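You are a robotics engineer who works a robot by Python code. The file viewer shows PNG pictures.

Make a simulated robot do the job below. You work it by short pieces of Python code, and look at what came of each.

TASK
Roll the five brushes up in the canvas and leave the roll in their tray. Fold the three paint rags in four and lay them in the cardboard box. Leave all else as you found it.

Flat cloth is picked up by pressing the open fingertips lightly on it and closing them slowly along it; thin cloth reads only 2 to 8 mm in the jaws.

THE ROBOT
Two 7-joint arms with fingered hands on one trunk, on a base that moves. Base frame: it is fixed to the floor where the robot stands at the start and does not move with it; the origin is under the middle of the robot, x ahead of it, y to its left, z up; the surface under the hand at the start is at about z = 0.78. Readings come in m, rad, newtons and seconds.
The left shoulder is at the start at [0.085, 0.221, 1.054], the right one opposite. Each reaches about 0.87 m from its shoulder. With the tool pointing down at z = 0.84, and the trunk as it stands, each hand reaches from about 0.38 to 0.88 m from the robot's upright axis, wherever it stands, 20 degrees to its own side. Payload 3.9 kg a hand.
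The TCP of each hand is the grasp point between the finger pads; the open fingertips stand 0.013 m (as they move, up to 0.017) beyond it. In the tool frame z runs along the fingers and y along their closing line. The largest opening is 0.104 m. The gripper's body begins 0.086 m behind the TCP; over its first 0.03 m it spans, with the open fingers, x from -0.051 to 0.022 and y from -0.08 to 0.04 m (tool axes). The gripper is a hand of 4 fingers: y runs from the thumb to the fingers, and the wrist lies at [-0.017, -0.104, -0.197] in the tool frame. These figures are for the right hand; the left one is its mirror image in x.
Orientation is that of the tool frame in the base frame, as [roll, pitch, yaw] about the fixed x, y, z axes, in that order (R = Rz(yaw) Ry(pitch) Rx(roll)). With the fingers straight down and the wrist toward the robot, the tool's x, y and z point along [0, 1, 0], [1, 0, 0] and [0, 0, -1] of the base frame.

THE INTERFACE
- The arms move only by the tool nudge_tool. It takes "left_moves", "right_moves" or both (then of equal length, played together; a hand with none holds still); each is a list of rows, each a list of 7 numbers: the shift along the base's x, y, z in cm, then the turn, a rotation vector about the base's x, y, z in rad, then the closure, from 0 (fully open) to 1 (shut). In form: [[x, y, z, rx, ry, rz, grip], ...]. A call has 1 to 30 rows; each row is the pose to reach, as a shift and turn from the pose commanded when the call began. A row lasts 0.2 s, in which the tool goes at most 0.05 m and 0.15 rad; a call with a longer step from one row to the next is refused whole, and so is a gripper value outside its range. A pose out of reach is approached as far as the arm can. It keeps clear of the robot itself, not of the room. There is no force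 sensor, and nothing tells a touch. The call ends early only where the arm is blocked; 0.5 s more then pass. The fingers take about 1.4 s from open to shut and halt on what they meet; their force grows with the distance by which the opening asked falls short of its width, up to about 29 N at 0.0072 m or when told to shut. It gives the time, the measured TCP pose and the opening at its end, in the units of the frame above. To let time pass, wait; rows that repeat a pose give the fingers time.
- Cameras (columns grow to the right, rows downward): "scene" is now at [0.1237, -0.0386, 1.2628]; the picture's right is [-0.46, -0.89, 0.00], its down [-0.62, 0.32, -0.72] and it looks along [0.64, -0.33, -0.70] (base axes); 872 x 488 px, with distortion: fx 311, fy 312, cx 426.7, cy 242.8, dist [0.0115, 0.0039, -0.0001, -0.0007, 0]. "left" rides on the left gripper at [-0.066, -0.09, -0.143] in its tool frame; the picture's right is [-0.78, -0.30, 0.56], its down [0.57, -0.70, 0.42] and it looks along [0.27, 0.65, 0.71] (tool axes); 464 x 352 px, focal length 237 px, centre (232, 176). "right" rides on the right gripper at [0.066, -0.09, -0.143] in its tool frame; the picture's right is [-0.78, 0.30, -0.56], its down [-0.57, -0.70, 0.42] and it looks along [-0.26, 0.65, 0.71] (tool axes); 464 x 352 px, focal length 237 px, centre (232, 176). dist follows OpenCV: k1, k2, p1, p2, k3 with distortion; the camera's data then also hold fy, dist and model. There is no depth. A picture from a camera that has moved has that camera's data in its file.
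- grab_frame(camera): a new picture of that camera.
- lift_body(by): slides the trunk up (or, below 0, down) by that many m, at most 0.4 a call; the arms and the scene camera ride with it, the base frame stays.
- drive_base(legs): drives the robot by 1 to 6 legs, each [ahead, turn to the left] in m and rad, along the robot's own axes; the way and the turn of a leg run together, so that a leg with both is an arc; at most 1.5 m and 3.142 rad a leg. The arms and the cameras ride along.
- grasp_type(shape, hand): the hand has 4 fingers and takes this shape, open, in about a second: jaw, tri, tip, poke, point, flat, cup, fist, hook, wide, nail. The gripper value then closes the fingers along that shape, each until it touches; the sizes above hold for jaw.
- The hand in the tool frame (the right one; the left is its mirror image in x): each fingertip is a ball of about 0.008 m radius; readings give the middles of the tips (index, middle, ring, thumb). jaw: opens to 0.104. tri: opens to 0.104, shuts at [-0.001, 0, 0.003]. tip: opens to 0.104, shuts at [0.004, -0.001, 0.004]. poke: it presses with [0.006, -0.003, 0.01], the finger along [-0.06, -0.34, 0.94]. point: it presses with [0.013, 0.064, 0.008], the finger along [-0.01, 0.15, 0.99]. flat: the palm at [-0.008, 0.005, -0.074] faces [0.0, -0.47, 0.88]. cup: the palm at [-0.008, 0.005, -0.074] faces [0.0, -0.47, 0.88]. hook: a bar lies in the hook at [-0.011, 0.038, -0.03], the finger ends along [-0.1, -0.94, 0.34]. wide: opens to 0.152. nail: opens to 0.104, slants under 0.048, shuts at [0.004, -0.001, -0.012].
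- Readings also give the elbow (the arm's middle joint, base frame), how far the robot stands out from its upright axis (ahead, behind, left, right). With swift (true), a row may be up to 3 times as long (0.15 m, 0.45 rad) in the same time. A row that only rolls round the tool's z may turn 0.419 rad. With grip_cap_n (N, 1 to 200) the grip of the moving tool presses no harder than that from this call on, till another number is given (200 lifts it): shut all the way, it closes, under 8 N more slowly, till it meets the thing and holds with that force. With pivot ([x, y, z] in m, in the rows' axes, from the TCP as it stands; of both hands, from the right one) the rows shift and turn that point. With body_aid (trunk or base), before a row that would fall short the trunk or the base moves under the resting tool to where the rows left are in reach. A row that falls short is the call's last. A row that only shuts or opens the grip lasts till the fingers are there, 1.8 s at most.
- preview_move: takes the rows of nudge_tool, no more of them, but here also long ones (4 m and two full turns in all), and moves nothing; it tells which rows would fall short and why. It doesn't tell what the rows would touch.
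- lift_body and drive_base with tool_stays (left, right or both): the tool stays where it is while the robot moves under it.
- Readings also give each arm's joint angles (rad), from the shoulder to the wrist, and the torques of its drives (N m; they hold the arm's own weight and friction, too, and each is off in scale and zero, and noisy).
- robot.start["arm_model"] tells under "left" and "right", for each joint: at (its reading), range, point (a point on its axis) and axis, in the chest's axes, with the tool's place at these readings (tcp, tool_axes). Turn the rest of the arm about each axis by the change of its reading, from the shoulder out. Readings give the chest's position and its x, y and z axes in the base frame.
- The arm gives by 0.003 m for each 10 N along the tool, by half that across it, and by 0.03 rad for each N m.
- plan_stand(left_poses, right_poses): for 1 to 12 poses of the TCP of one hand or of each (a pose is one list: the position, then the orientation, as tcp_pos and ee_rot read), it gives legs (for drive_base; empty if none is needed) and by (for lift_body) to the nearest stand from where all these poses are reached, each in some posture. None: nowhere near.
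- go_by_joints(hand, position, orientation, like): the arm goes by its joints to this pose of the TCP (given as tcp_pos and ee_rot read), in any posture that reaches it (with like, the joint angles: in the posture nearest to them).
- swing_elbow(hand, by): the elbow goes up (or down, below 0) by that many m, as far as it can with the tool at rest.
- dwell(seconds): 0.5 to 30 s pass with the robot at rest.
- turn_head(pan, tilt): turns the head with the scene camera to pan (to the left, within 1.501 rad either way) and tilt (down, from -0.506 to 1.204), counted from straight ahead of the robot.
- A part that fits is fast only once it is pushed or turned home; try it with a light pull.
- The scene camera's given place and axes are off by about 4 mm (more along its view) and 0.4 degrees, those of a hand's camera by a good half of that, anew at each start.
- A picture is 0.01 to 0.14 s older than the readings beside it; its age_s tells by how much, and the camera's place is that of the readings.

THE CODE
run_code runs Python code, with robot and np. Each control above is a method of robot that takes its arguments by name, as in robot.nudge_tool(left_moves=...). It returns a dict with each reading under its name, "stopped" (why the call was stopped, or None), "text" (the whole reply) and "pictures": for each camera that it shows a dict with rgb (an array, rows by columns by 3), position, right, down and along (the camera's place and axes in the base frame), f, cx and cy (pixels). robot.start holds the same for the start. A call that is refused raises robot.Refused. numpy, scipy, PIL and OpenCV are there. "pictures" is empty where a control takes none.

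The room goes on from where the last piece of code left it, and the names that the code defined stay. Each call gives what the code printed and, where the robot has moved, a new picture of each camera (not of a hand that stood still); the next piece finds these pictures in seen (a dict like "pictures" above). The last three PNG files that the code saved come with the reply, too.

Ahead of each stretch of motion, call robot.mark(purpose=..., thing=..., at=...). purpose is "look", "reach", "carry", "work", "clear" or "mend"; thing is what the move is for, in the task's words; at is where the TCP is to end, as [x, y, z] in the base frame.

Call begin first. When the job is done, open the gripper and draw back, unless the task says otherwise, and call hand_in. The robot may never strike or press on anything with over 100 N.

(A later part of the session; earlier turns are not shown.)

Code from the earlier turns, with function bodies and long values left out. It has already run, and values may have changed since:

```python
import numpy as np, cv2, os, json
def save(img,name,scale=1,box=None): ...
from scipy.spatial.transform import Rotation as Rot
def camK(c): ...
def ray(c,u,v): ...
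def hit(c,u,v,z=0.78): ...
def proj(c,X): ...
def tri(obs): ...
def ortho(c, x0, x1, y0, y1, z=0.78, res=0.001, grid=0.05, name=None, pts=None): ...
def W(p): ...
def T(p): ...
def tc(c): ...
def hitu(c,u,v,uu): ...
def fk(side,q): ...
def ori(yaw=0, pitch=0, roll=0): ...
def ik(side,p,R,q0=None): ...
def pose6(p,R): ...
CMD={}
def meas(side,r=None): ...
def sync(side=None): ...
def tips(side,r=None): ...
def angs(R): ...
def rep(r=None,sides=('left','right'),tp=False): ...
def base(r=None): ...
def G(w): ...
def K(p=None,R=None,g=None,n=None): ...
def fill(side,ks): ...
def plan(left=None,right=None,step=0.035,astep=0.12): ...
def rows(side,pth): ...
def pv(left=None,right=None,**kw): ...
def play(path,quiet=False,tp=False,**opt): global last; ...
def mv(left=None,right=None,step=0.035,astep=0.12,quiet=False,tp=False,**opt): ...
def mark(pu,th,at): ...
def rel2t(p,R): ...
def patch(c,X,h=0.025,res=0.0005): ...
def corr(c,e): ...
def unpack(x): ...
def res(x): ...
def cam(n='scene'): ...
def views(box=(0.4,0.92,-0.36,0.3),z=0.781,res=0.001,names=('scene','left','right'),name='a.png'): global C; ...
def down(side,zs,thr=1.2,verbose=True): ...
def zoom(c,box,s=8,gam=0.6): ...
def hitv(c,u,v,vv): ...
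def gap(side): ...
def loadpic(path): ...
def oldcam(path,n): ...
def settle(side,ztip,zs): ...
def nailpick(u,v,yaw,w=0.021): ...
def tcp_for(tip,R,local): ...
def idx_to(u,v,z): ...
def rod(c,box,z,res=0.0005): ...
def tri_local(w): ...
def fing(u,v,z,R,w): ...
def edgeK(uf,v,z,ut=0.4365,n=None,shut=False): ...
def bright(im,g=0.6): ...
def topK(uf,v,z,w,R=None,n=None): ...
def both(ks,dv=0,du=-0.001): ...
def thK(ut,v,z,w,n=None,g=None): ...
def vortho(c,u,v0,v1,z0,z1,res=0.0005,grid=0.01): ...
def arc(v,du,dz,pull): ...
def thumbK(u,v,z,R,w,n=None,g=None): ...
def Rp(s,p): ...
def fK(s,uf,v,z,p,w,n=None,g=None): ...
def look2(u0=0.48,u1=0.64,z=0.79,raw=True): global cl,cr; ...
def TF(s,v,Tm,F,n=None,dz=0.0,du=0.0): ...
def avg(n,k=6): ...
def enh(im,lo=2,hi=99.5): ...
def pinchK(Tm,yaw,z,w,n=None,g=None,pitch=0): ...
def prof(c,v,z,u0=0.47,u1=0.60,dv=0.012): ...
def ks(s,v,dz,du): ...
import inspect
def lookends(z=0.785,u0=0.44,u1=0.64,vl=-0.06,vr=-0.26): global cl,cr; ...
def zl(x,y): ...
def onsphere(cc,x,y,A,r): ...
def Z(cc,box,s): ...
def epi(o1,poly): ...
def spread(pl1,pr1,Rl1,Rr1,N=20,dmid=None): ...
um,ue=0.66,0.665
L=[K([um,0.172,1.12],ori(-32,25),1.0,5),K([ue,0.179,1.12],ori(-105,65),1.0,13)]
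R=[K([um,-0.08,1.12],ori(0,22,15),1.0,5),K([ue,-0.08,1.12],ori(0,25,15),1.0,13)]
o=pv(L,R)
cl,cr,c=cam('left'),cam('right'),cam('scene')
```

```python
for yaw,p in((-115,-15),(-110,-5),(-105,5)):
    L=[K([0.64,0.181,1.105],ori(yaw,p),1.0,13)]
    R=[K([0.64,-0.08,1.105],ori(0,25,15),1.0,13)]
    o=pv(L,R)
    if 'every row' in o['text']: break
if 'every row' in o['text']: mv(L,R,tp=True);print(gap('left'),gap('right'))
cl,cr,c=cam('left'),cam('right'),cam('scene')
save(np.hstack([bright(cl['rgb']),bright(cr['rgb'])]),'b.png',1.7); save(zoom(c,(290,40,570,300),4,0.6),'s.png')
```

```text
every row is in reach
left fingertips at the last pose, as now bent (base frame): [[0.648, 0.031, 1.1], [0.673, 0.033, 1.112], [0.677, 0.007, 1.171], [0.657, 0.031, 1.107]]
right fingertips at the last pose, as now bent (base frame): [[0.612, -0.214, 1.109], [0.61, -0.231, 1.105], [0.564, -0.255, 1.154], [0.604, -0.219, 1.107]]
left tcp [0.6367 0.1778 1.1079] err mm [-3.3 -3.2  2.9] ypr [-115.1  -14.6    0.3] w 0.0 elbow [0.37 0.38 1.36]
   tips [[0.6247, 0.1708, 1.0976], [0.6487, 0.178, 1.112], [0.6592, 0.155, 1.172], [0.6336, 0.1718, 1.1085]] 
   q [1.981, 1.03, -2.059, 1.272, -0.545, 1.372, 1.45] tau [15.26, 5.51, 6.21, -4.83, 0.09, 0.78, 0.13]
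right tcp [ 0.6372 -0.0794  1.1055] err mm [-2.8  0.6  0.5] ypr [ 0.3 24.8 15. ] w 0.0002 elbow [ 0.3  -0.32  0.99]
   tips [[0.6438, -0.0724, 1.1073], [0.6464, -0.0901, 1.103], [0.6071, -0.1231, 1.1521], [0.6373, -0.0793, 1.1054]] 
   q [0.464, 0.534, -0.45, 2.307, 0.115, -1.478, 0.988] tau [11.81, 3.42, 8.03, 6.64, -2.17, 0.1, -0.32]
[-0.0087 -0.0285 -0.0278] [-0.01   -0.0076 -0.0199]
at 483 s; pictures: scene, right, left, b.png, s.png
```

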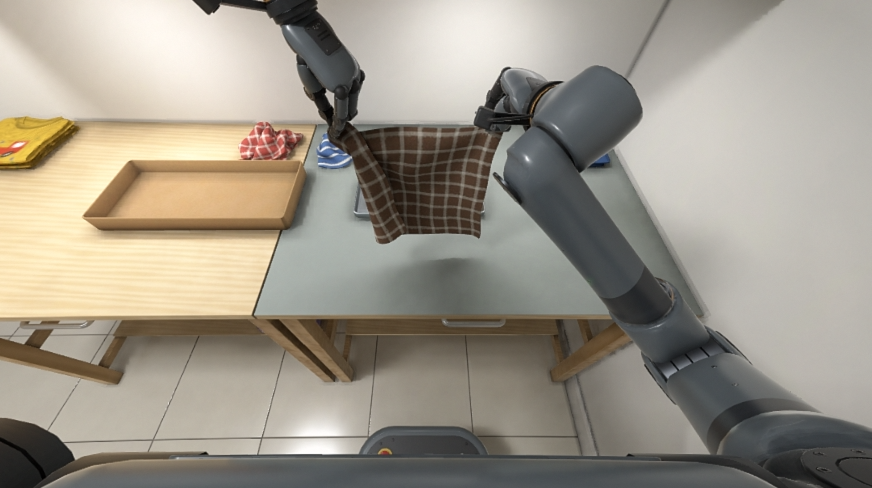

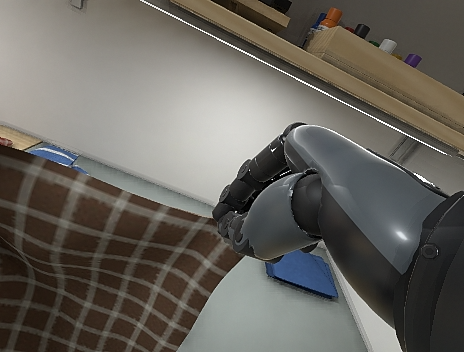

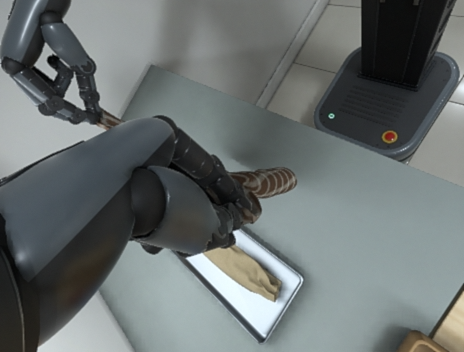

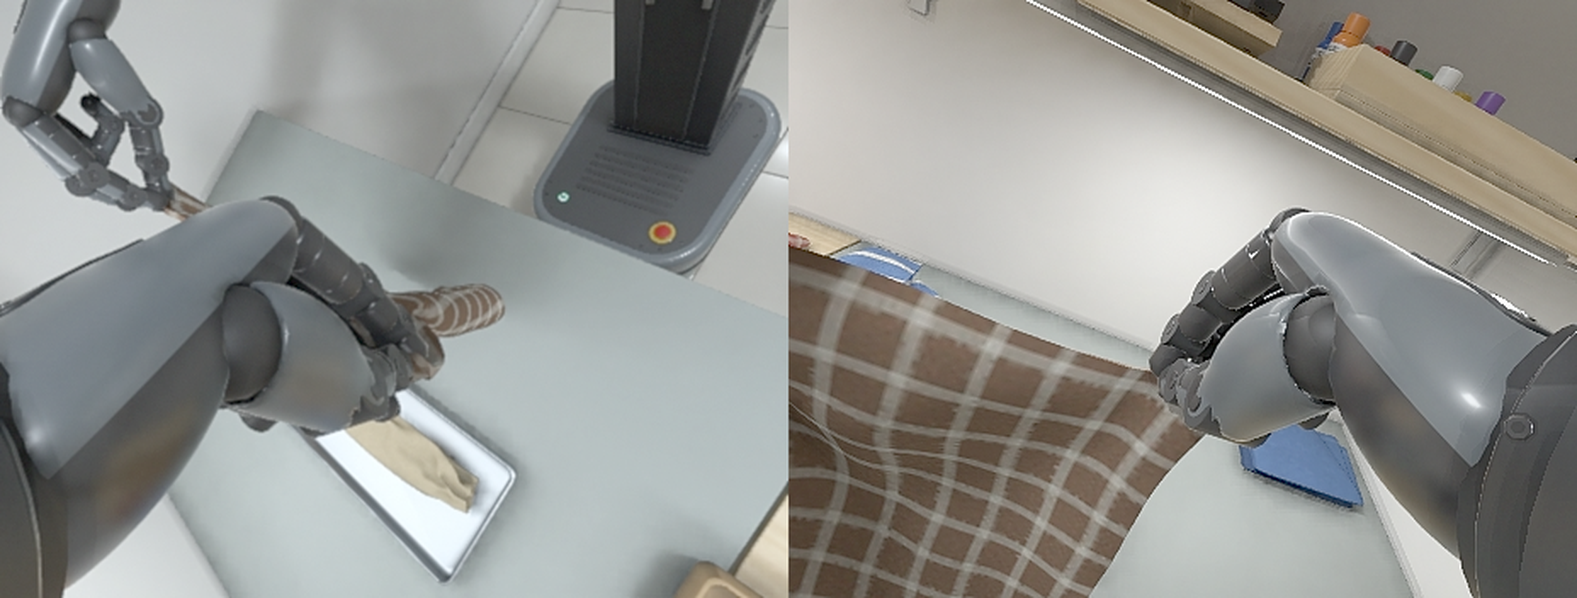

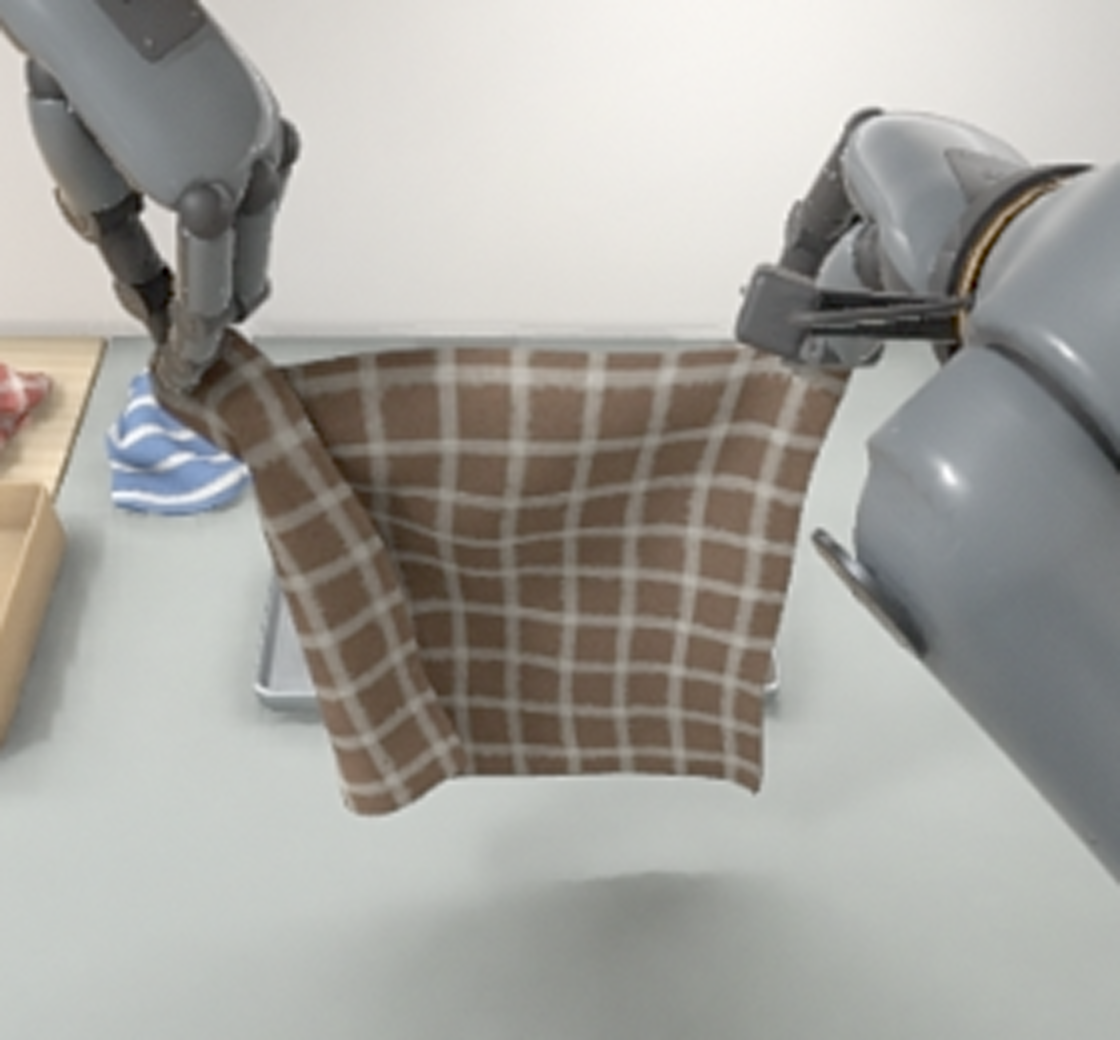

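```python
mark('mend','brown rag',[0.65,0.16,0.94])
L=[K([0.648,0.165,1.04],ori(-95,5,-12),1.0,5),K([0.655,0.09,0.965],ori(-60,10,-35),1.0,7),K([0.655,0.095,0.96],ori(-50,8,-42),G(0.04),3),K([0.65,0.19,0.945],ori(0,0,-78),G(0.04),8)]
R=[K([0.648,-0.055,1.145],ori(0,28,15),1.0,5),K([0.655,-0.03,1.183],ori(0,30,15),1.0,7),K(n=3),K([0.655,-0.03,1.178],None,None,8)]
print(angs(L[1]['R']))
# interpolate the left turn as one smooth rotation
R0l=CMD['left'][1];R1l=ori(0,0,-78);rv=Rot.from_matrix(R1l@R0l.T).as_rotvec();print(np.degrees(np.linalg.norm(rv)))
for k,t in zip(L,(0.2,0.5,0.6,1.0)): k['R']=Rot.from_rotvec(rv*t).as_matrix()@R0l
o=pv(L,R)
if 'every row' in o['text']:
    mv(L,R,tp=True);print(gap('right'))
    last=robot.dwell(seconds=1.0)
cl,cr,c=cam('left'),cam('right'),cam('scene')
save(np.hstack([bright(cl['rgb']),bright(cr['rgb'])]),'b.png',1.7); save(zoom(c,(320,30,560,290),4,0.6),'s.png')
```

```text
[-60.  10. -35.]
139.67188442670093
every row is in reach
left fingertips at the last pose, as now bent (base frame): [[0.683, 0.031, 0.954], [0.667, 0.047, 0.937], [0.682, 0.11, 0.931], [0.678, 0.042, 0.948]]
right fingertips at the last pose, as now bent (base frame): [[0.637, -0.168, 1.182], [0.635, -0.186, 1.178], [0.585, -0.207, 1.224], [0.629, -0.173, 1.18]]
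left tcp [0.6465 0.1909 0.9464] err mm [-3.5  0.9  1.4] ypr [ -0.5   0.5 -77.9] w 0.042 elbow [0.28 0.5  1.17]
   tips [[0.6744, 0.1854, 0.9544], [0.6747, 0.1893, 0.9344], [0.6396, 0.2496, 0.9278], [0.6177, 0.1879, 0.9456]] 
   q [0.85, 1.339, -1.518, 1.789, 0.935, 0.534, 1.728] tau [11.55, 8.7, 9.08, 0.7, -0.48, 1.2, 0.14]
right tcp [ 0.6521 -0.0307  1.1795] err mm [-2.9 -0.7  1.5] ypr [-0.  29.8 14.9] w 0.0002 elbow [ 0.36 -0.28  1.03]
   tips [[0.6587, -0.0239, 1.1819], [0.6611, -0.0416, 1.1778], [0.617, -0.0734, 1.2234], [0.6525, -0.0317, 1.1797]] 
   q [0.724, 0.456, -0.525, 2.217, 0.054, -1.602, 1.056] tau [14.35, 0.99, 6.26, 6.02, -1.25, 0.84, -0.06]
[-0.0106 -0.0082 -0.0205]
at 489 s; pictures: scene, right, left, b.png, s.png
```

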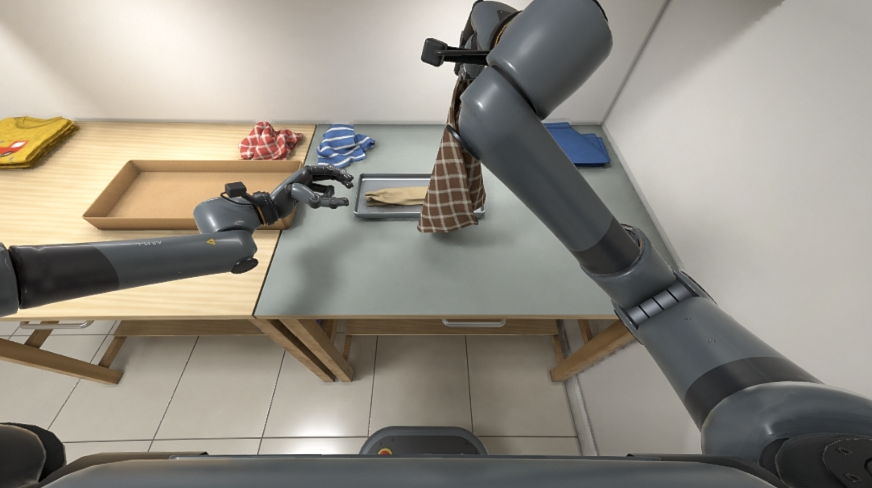

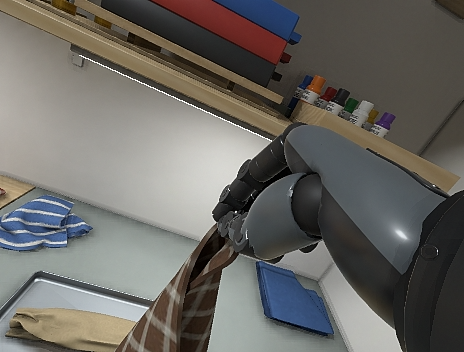

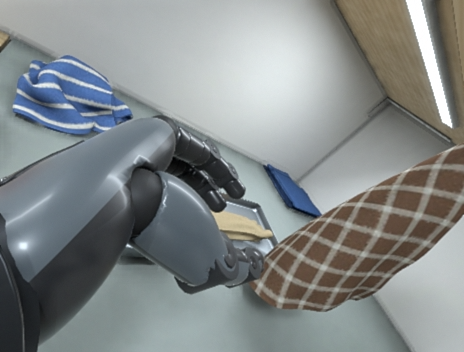

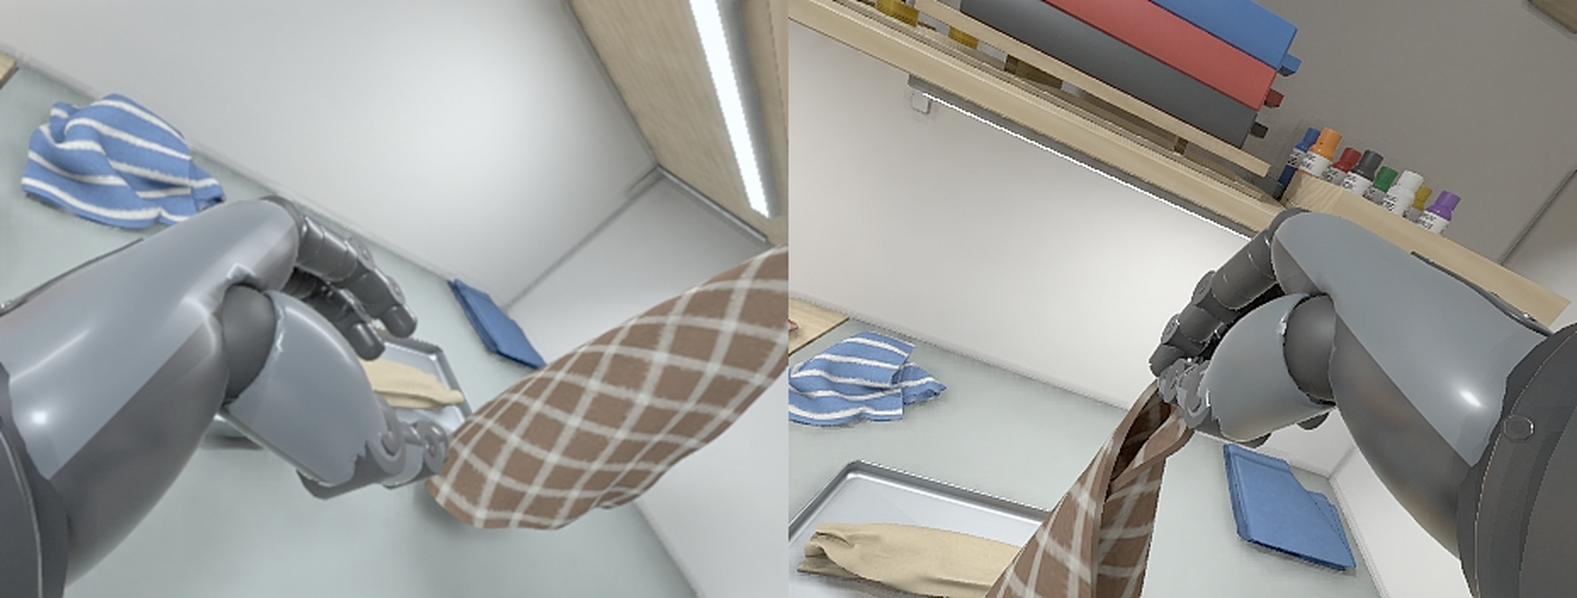

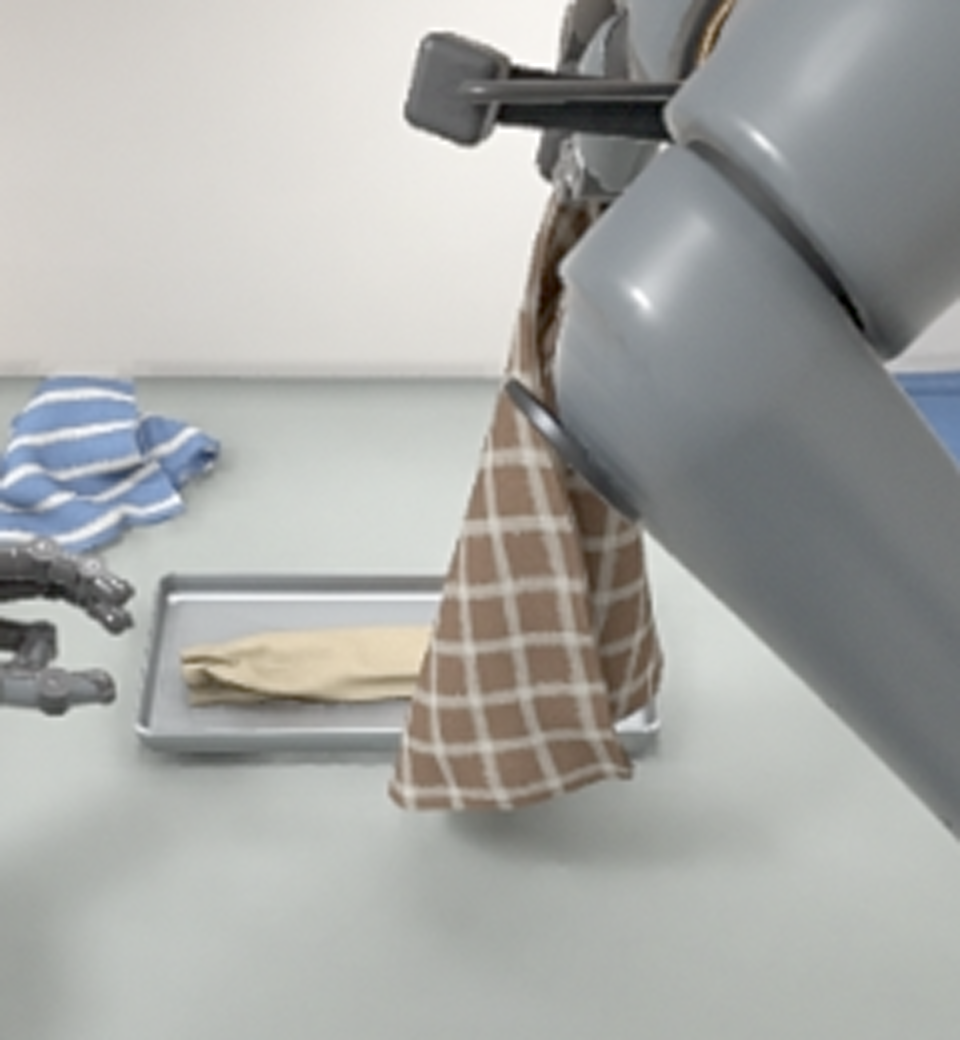

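```python
cl,c=avg('left',3),avg('scene',3)
B=meas('right')[0]
print(onsphere(c,477.5,223.7,B,0.28),onsphere(c,419,230,B,0.29))
save(zoom(cl,(230,130,464,330),5,0.6),'b.png');save(zoom(c,(405,140,500,245),9,0.6),'s.png')
for yaw,p,r_ in((-60,15,0),(-75,10,0),(-90,10,0),(-60,25,0)):
    print(yaw,p);o=pv(None,[K([0.66,0.0,1.195],ori(yaw,p,r_),1.0,14)])
```

```text
([array([ 0.372, -0.025,  1.179]), array([ 0.589, -0.082,  0.912])], np.float64(0.030405956994836975)) ([array([0.369, 0.029, 1.174]), array([0.574, 0.037, 0.909])], np.float64(0.0281674238312066))
-60 15
every row is in reach
right fingertips at the last pose, as now bent (base frame): [[0.65, -0.149, 1.196], [0.633, -0.157, 1.196], [0.606, -0.135, 1.258], [0.64, -0.146, 1.197]]
-75 10
every row is in reach
right fingertips at the last pose, as now bent (base frame): [[0.648, -0.151, 1.195], [0.63, -0.154, 1.195], [0.61, -0.132, 1.259], [0.64, -0.145, 1.197]]
-90 10
every row is in reach
right fingertips at the last pose, as now bent (base frame): [[0.646, -0.153, 1.195], [0.628, -0.151, 1.195], [0.615, -0.124, 1.259], [0.64, -0.145, 1.197]]
-60 25
every row is in reach
right fingertips at the last pose, as now bent (base frame): [[0.65, -0.15, 1.197], [0.633, -0.157, 1.198], [0.603, -0.125, 1.253], [0.64, -0.146, 1.197]]
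at 494 s; pictures: scene, b.png, s.png
```

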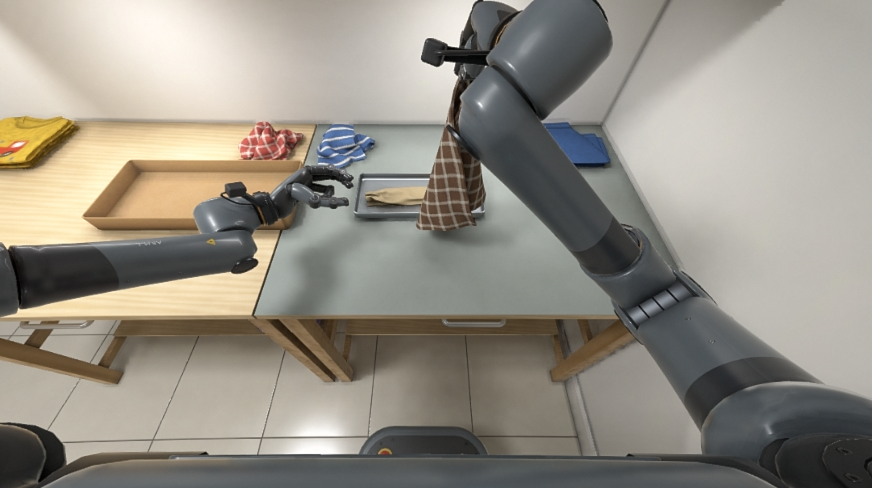

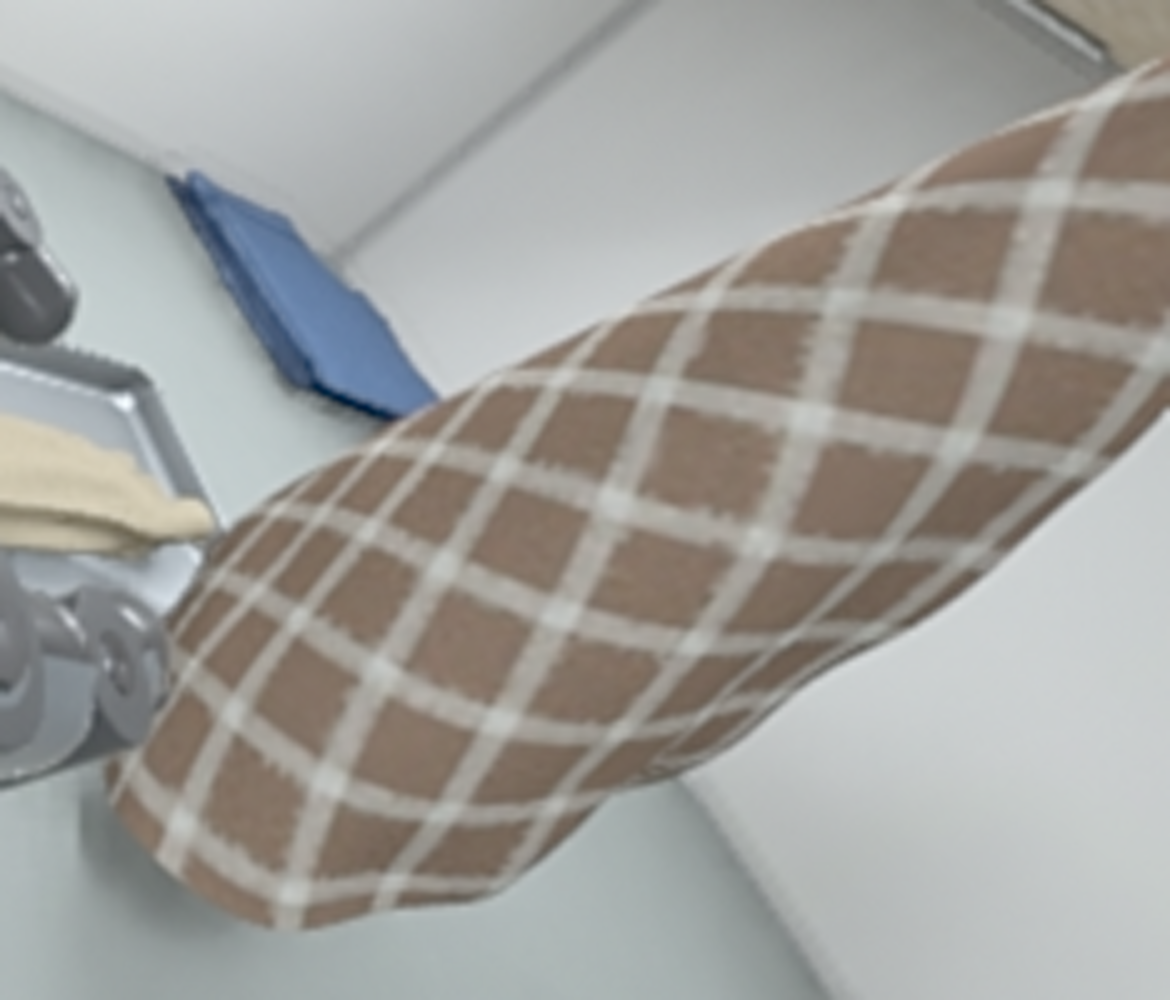

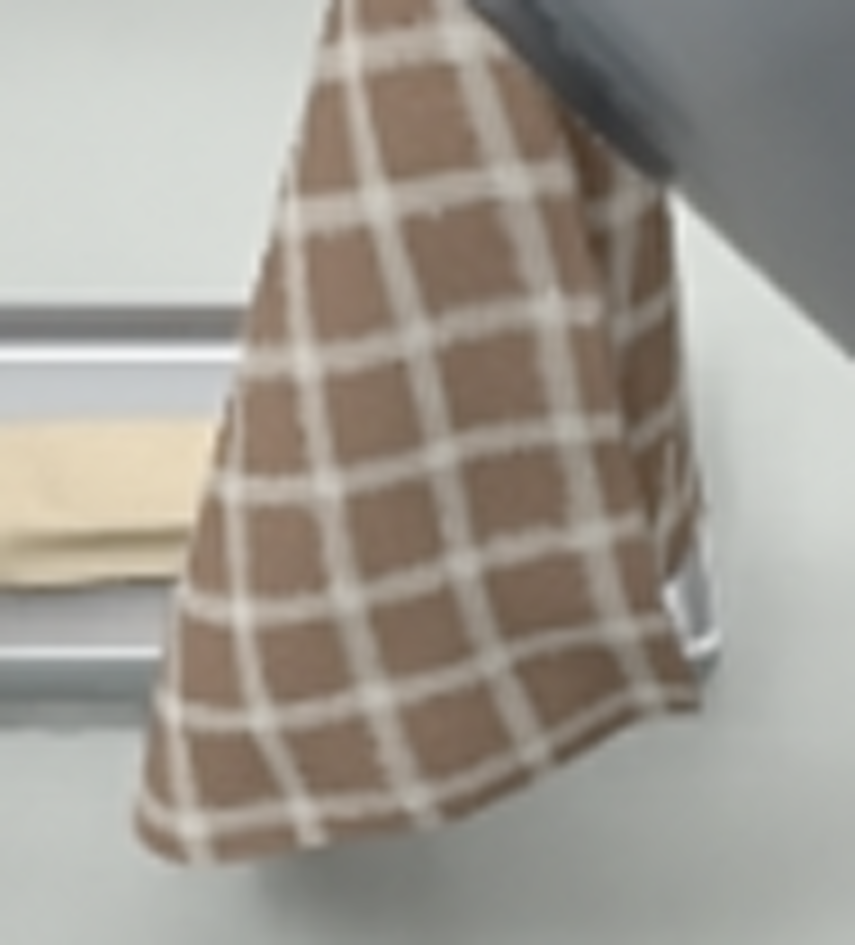

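```python
mark('reach','brown rag',[0.635,0.085,0.925])
R=[K([0.657,-0.025,1.198],ori(-6,28,13),1.0,3),K([0.668,0.015,1.198],ori(-93,11,1),1.0,15),K([0.67,0.02,1.178],ori(-100,10,0),1.0,5)]
L=[K([0.635,0.195,0.945],ori(6,0,-78),G(0.04),3),K([0.555,0.16,0.93],ori(60,0,-78),G(0.04),15),K([0.545,0.14,0.928],ori(68,0,-78),G(0.04),5)]
o=pv(L,R)
if 'every row' in o['text']:
    mv(L,R,tp=True);print(gap('right'))
    last=robot.dwell(seconds=1.0)
cl,c=cam('left'),cam('scene')
save(zoom(cl,(164,80,464,352),4,0.6),'b.png'); save(zoom(c,(320,110,500,290),5,0.6),'s.png')
```

```text
right hand would fall short: row 18, 19, 20, 21, 22, 23 (row 18: the arm would meet the robot's body; short by 0.002 m and 0.07 rad; the last pose is in reach with the trunk moved by 0.1 m; with body_aid the robot looks for a place from which the rows are in reach)
left fingertips at the last pose, as now bent (base frame): [[0.579, 0.036, 0.938], [0.576, 0.038, 0.919], [0.506, 0.044, 0.912], [0.545, -0.01, 0.93]]
right fingertips at the last pose, as now bent (base frame): [[0.659, -0.137, 1.178], [0.642, -0.132, 1.178], [0.633, -0.103, 1.242], [0.654, -0.128, 1.18]]
at 494 s; pictures: scene, b.png, s.png
```

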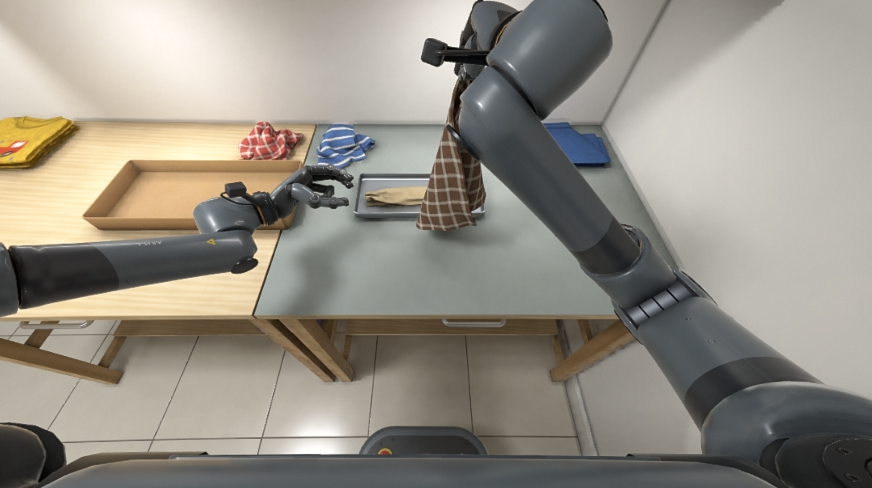

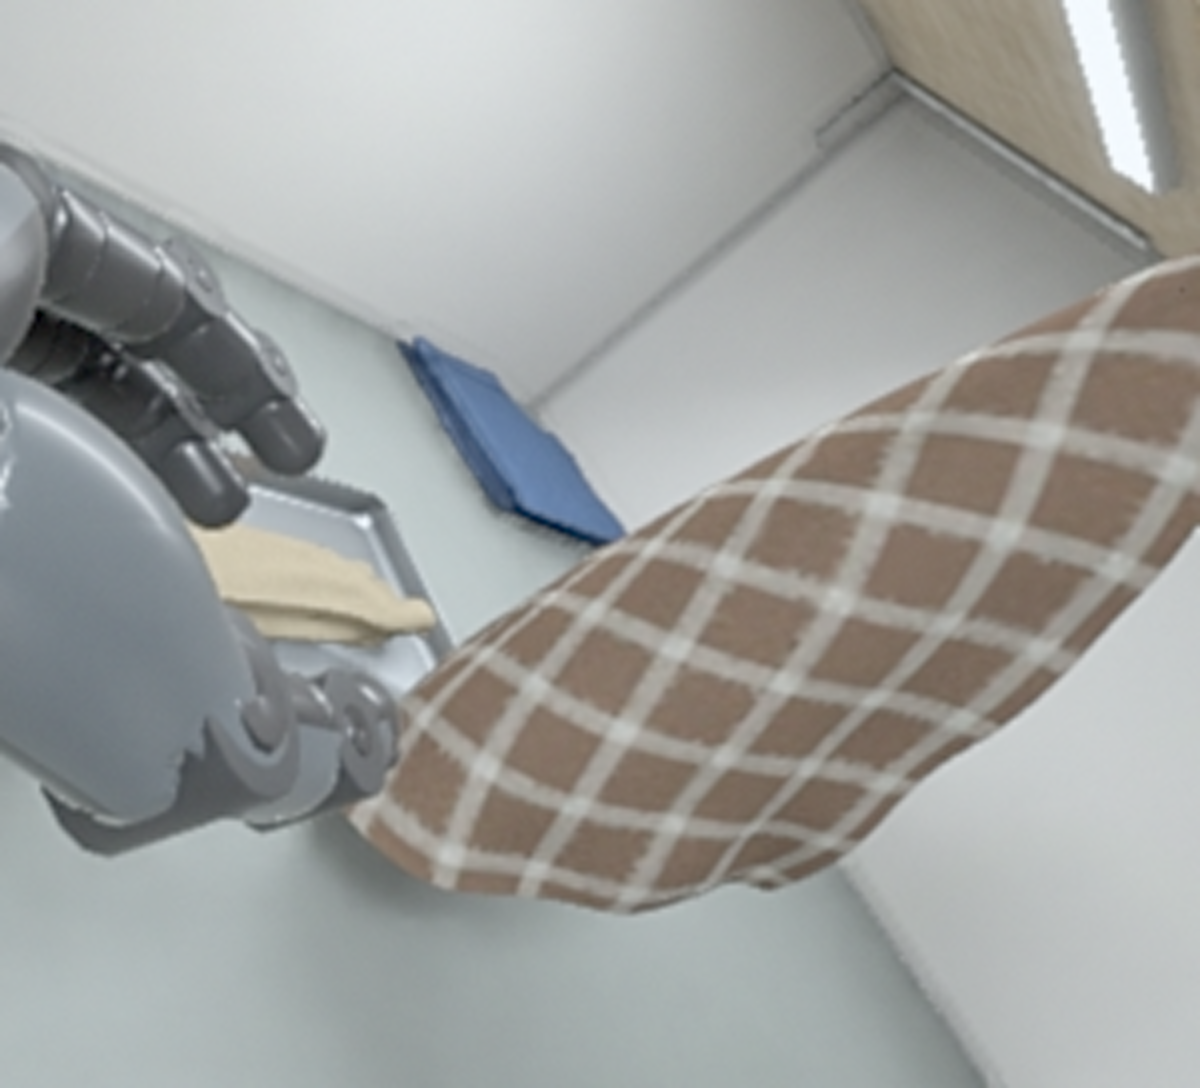

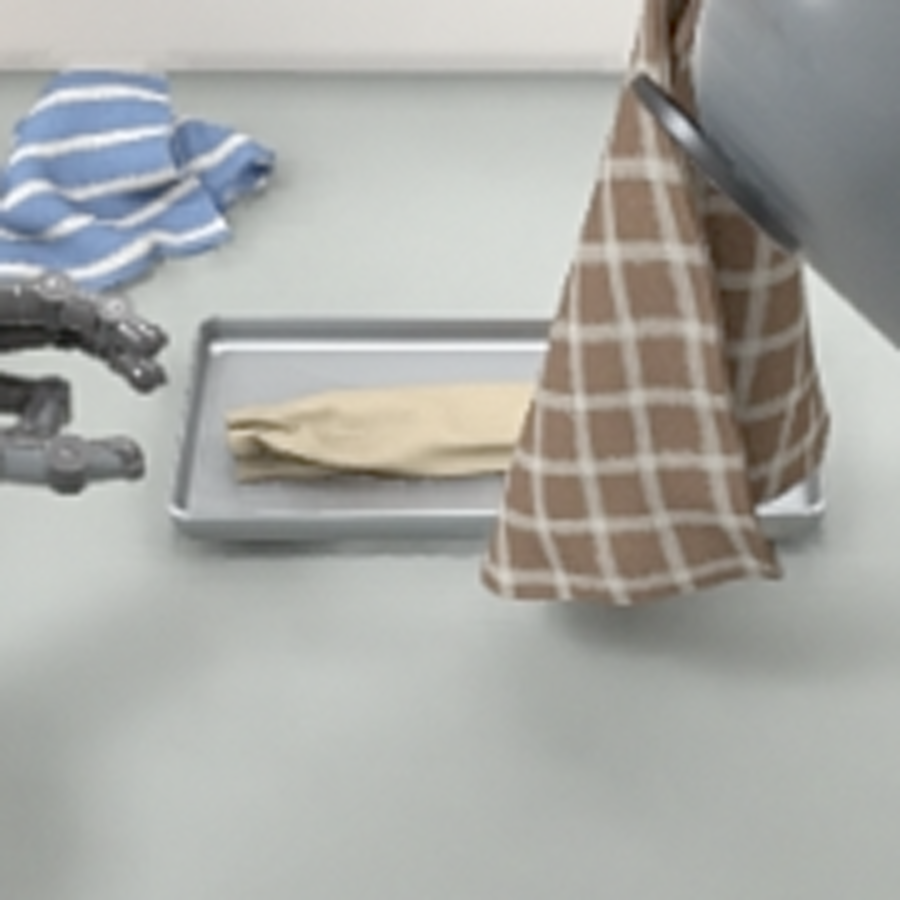

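```python
for vv,yw in((-0.01,-90),(-0.02,-88),(-0.03,-85)):
    R=[K([0.657,-0.028,1.188],ori(-6,28,13),1.0,3),K([0.66,vv,1.188],ori(yw+6,9,1),1.0,14),K([0.66,vv,1.16],ori(yw,8,0),1.0,5)]
    L=[K([0.635,0.19,0.94],ori(7,0,-78),G(0.04),3),K([0.54,0.13,0.915],ori(68,0,-78),G(0.04),14),K([0.525,0.10,0.908],ori(76,0,-78),G(0.04),5)]
    o=pv(L,R)
    if 'every row' in o['text']: break
if 'every row' in o['text']:
    mv(L,R,tp=True);print(gap('right'))
    last=robot.dwell(seconds=1.0)
cl,c=cam('left'),cam('scene')
save(zoom(cl,(164,80,464,352),4,0.6),'b.png'); save(zoom(c,(320,110,500,290),5,0.6),'s.png')
```

```text
every row is in reach
left fingertips at the last pose, as now bent (base frame): [[0.548, 0.004, 0.918], [0.544, 0.005, 0.899], [0.474, 0.001, 0.892], [0.52, -0.046, 0.91]]
right fingertips at the last pose, as now bent (base frame): [[0.644, -0.163, 1.16], [0.626, -0.161, 1.16], [0.612, -0.136, 1.225], [0.638, -0.155, 1.162]]
left tcp [0.5211 0.0977 0.9094] err mm [-3.9 -2.3  1.4] ypr [ 75.    1.  -78.2] w 0.042 elbow [0.23 0.39 0.96]
   tips [[0.5332, 0.1234, 0.9174], [0.5295, 0.1247, 0.8974], [0.4626, 0.1052, 0.8905], [0.517, 0.069, 0.9086]] 
   q [0.283, 0.609, -1.169, 2.231, 2.192, 1.803, -0.253] tau [6.62, 1.11, 5.11, 6.76, -0.8, -0.2, 0.24]
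right tcp [ 0.6567 -0.0093  1.1619] err mm [-3.3  0.7  1.9] ypr [-89.7   7.9  -0.1] w 0.0003 elbow [ 0.38 -0.11  1.4 ]
   tips [[0.6636, -0.0155, 1.1606], [0.6465, -0.0179, 1.159], [0.6268, 0.0032, 1.2246], [0.6554, -0.0099, 1.1615]] 
   q [2.272, 0.298, -2.047, 1.169, 2.11, -1.894, 2.496] tau [17.48, 10.26, 3.88, -7.9, -1.49, -0.39, -0.1]
[-0.0105 -0.0085 -0.0204]
at 503 s; pictures: scene, right, left, b.png, s.png
```

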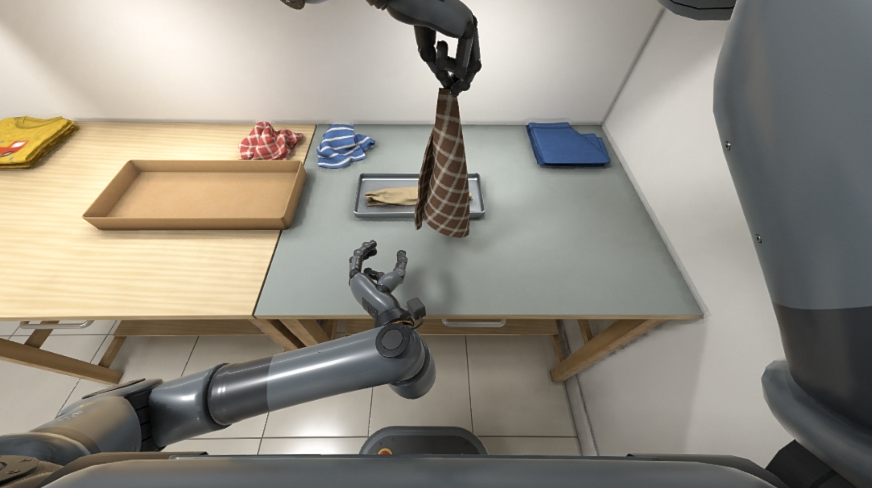

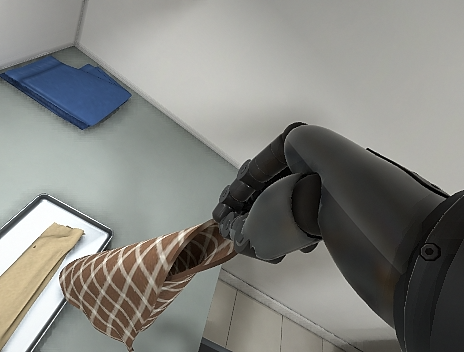

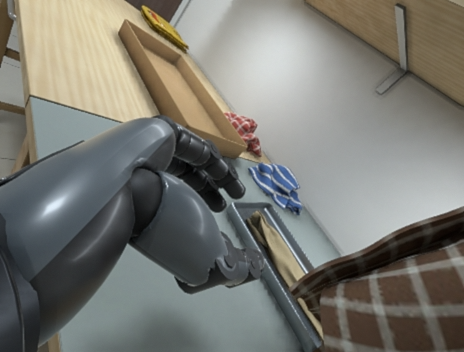

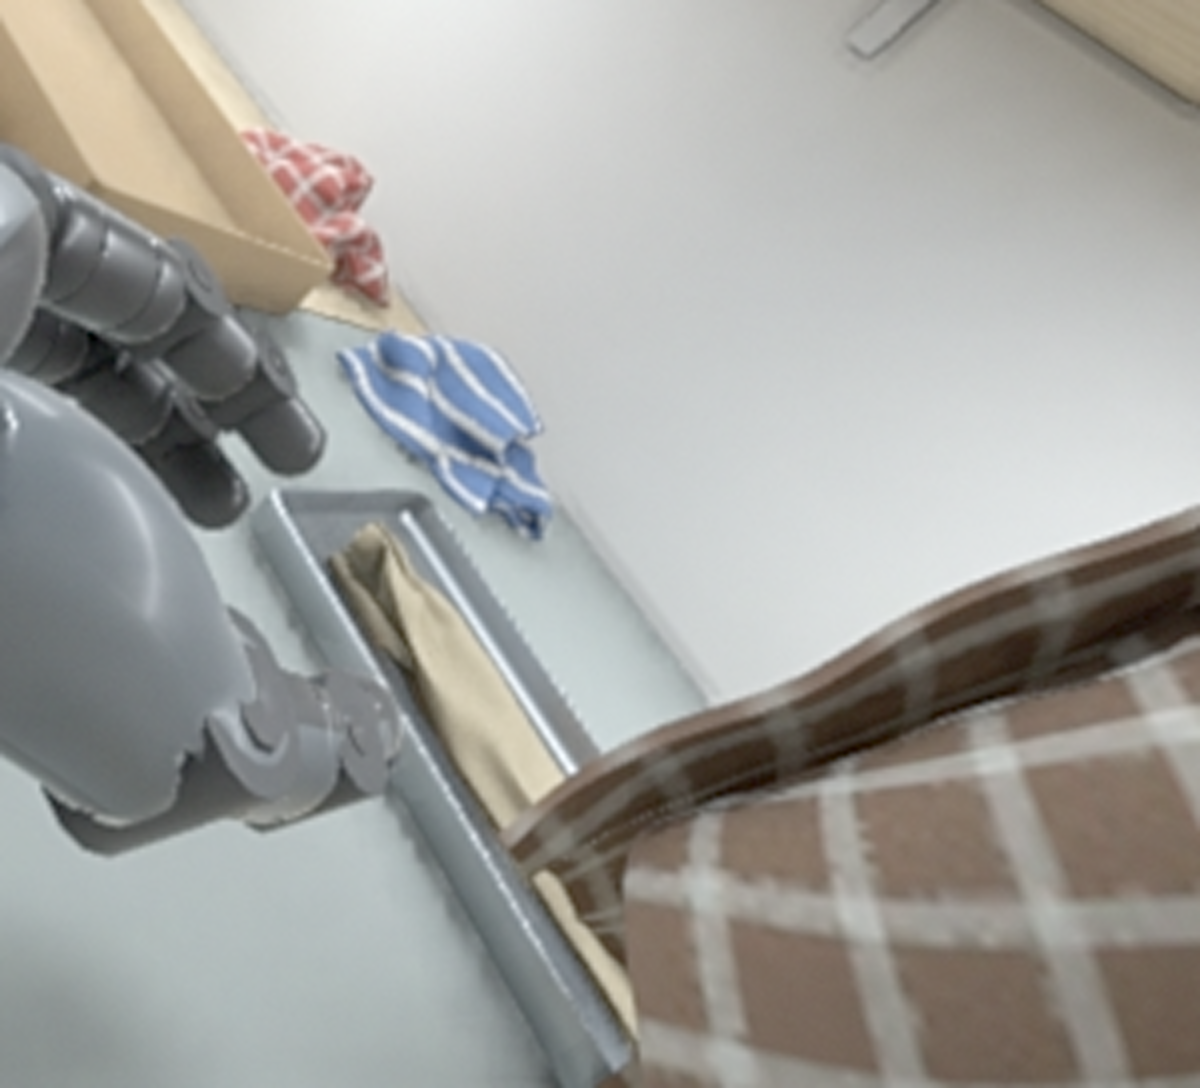

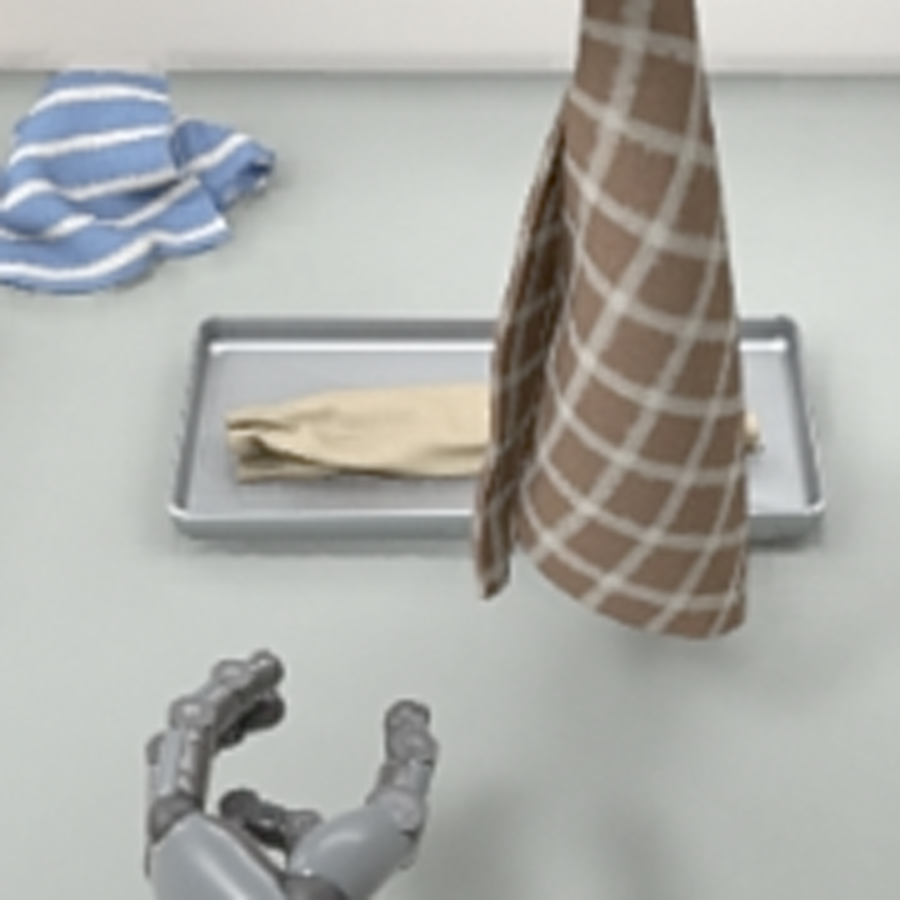

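```python
cl,c,cr=avg('left',3),avg('scene',3),avg('right',3)
save(zoom(cl,(270,222,400,352),8,0.5),'b.png'); save(zoom(c,(400,170,470,245),13,0.5),'s.png'); save(zoom(cr,(50,230,190,352),7,0.6),'a.png')
```

```text
at 503 s; pictures: b.png, s.png, a.png
```

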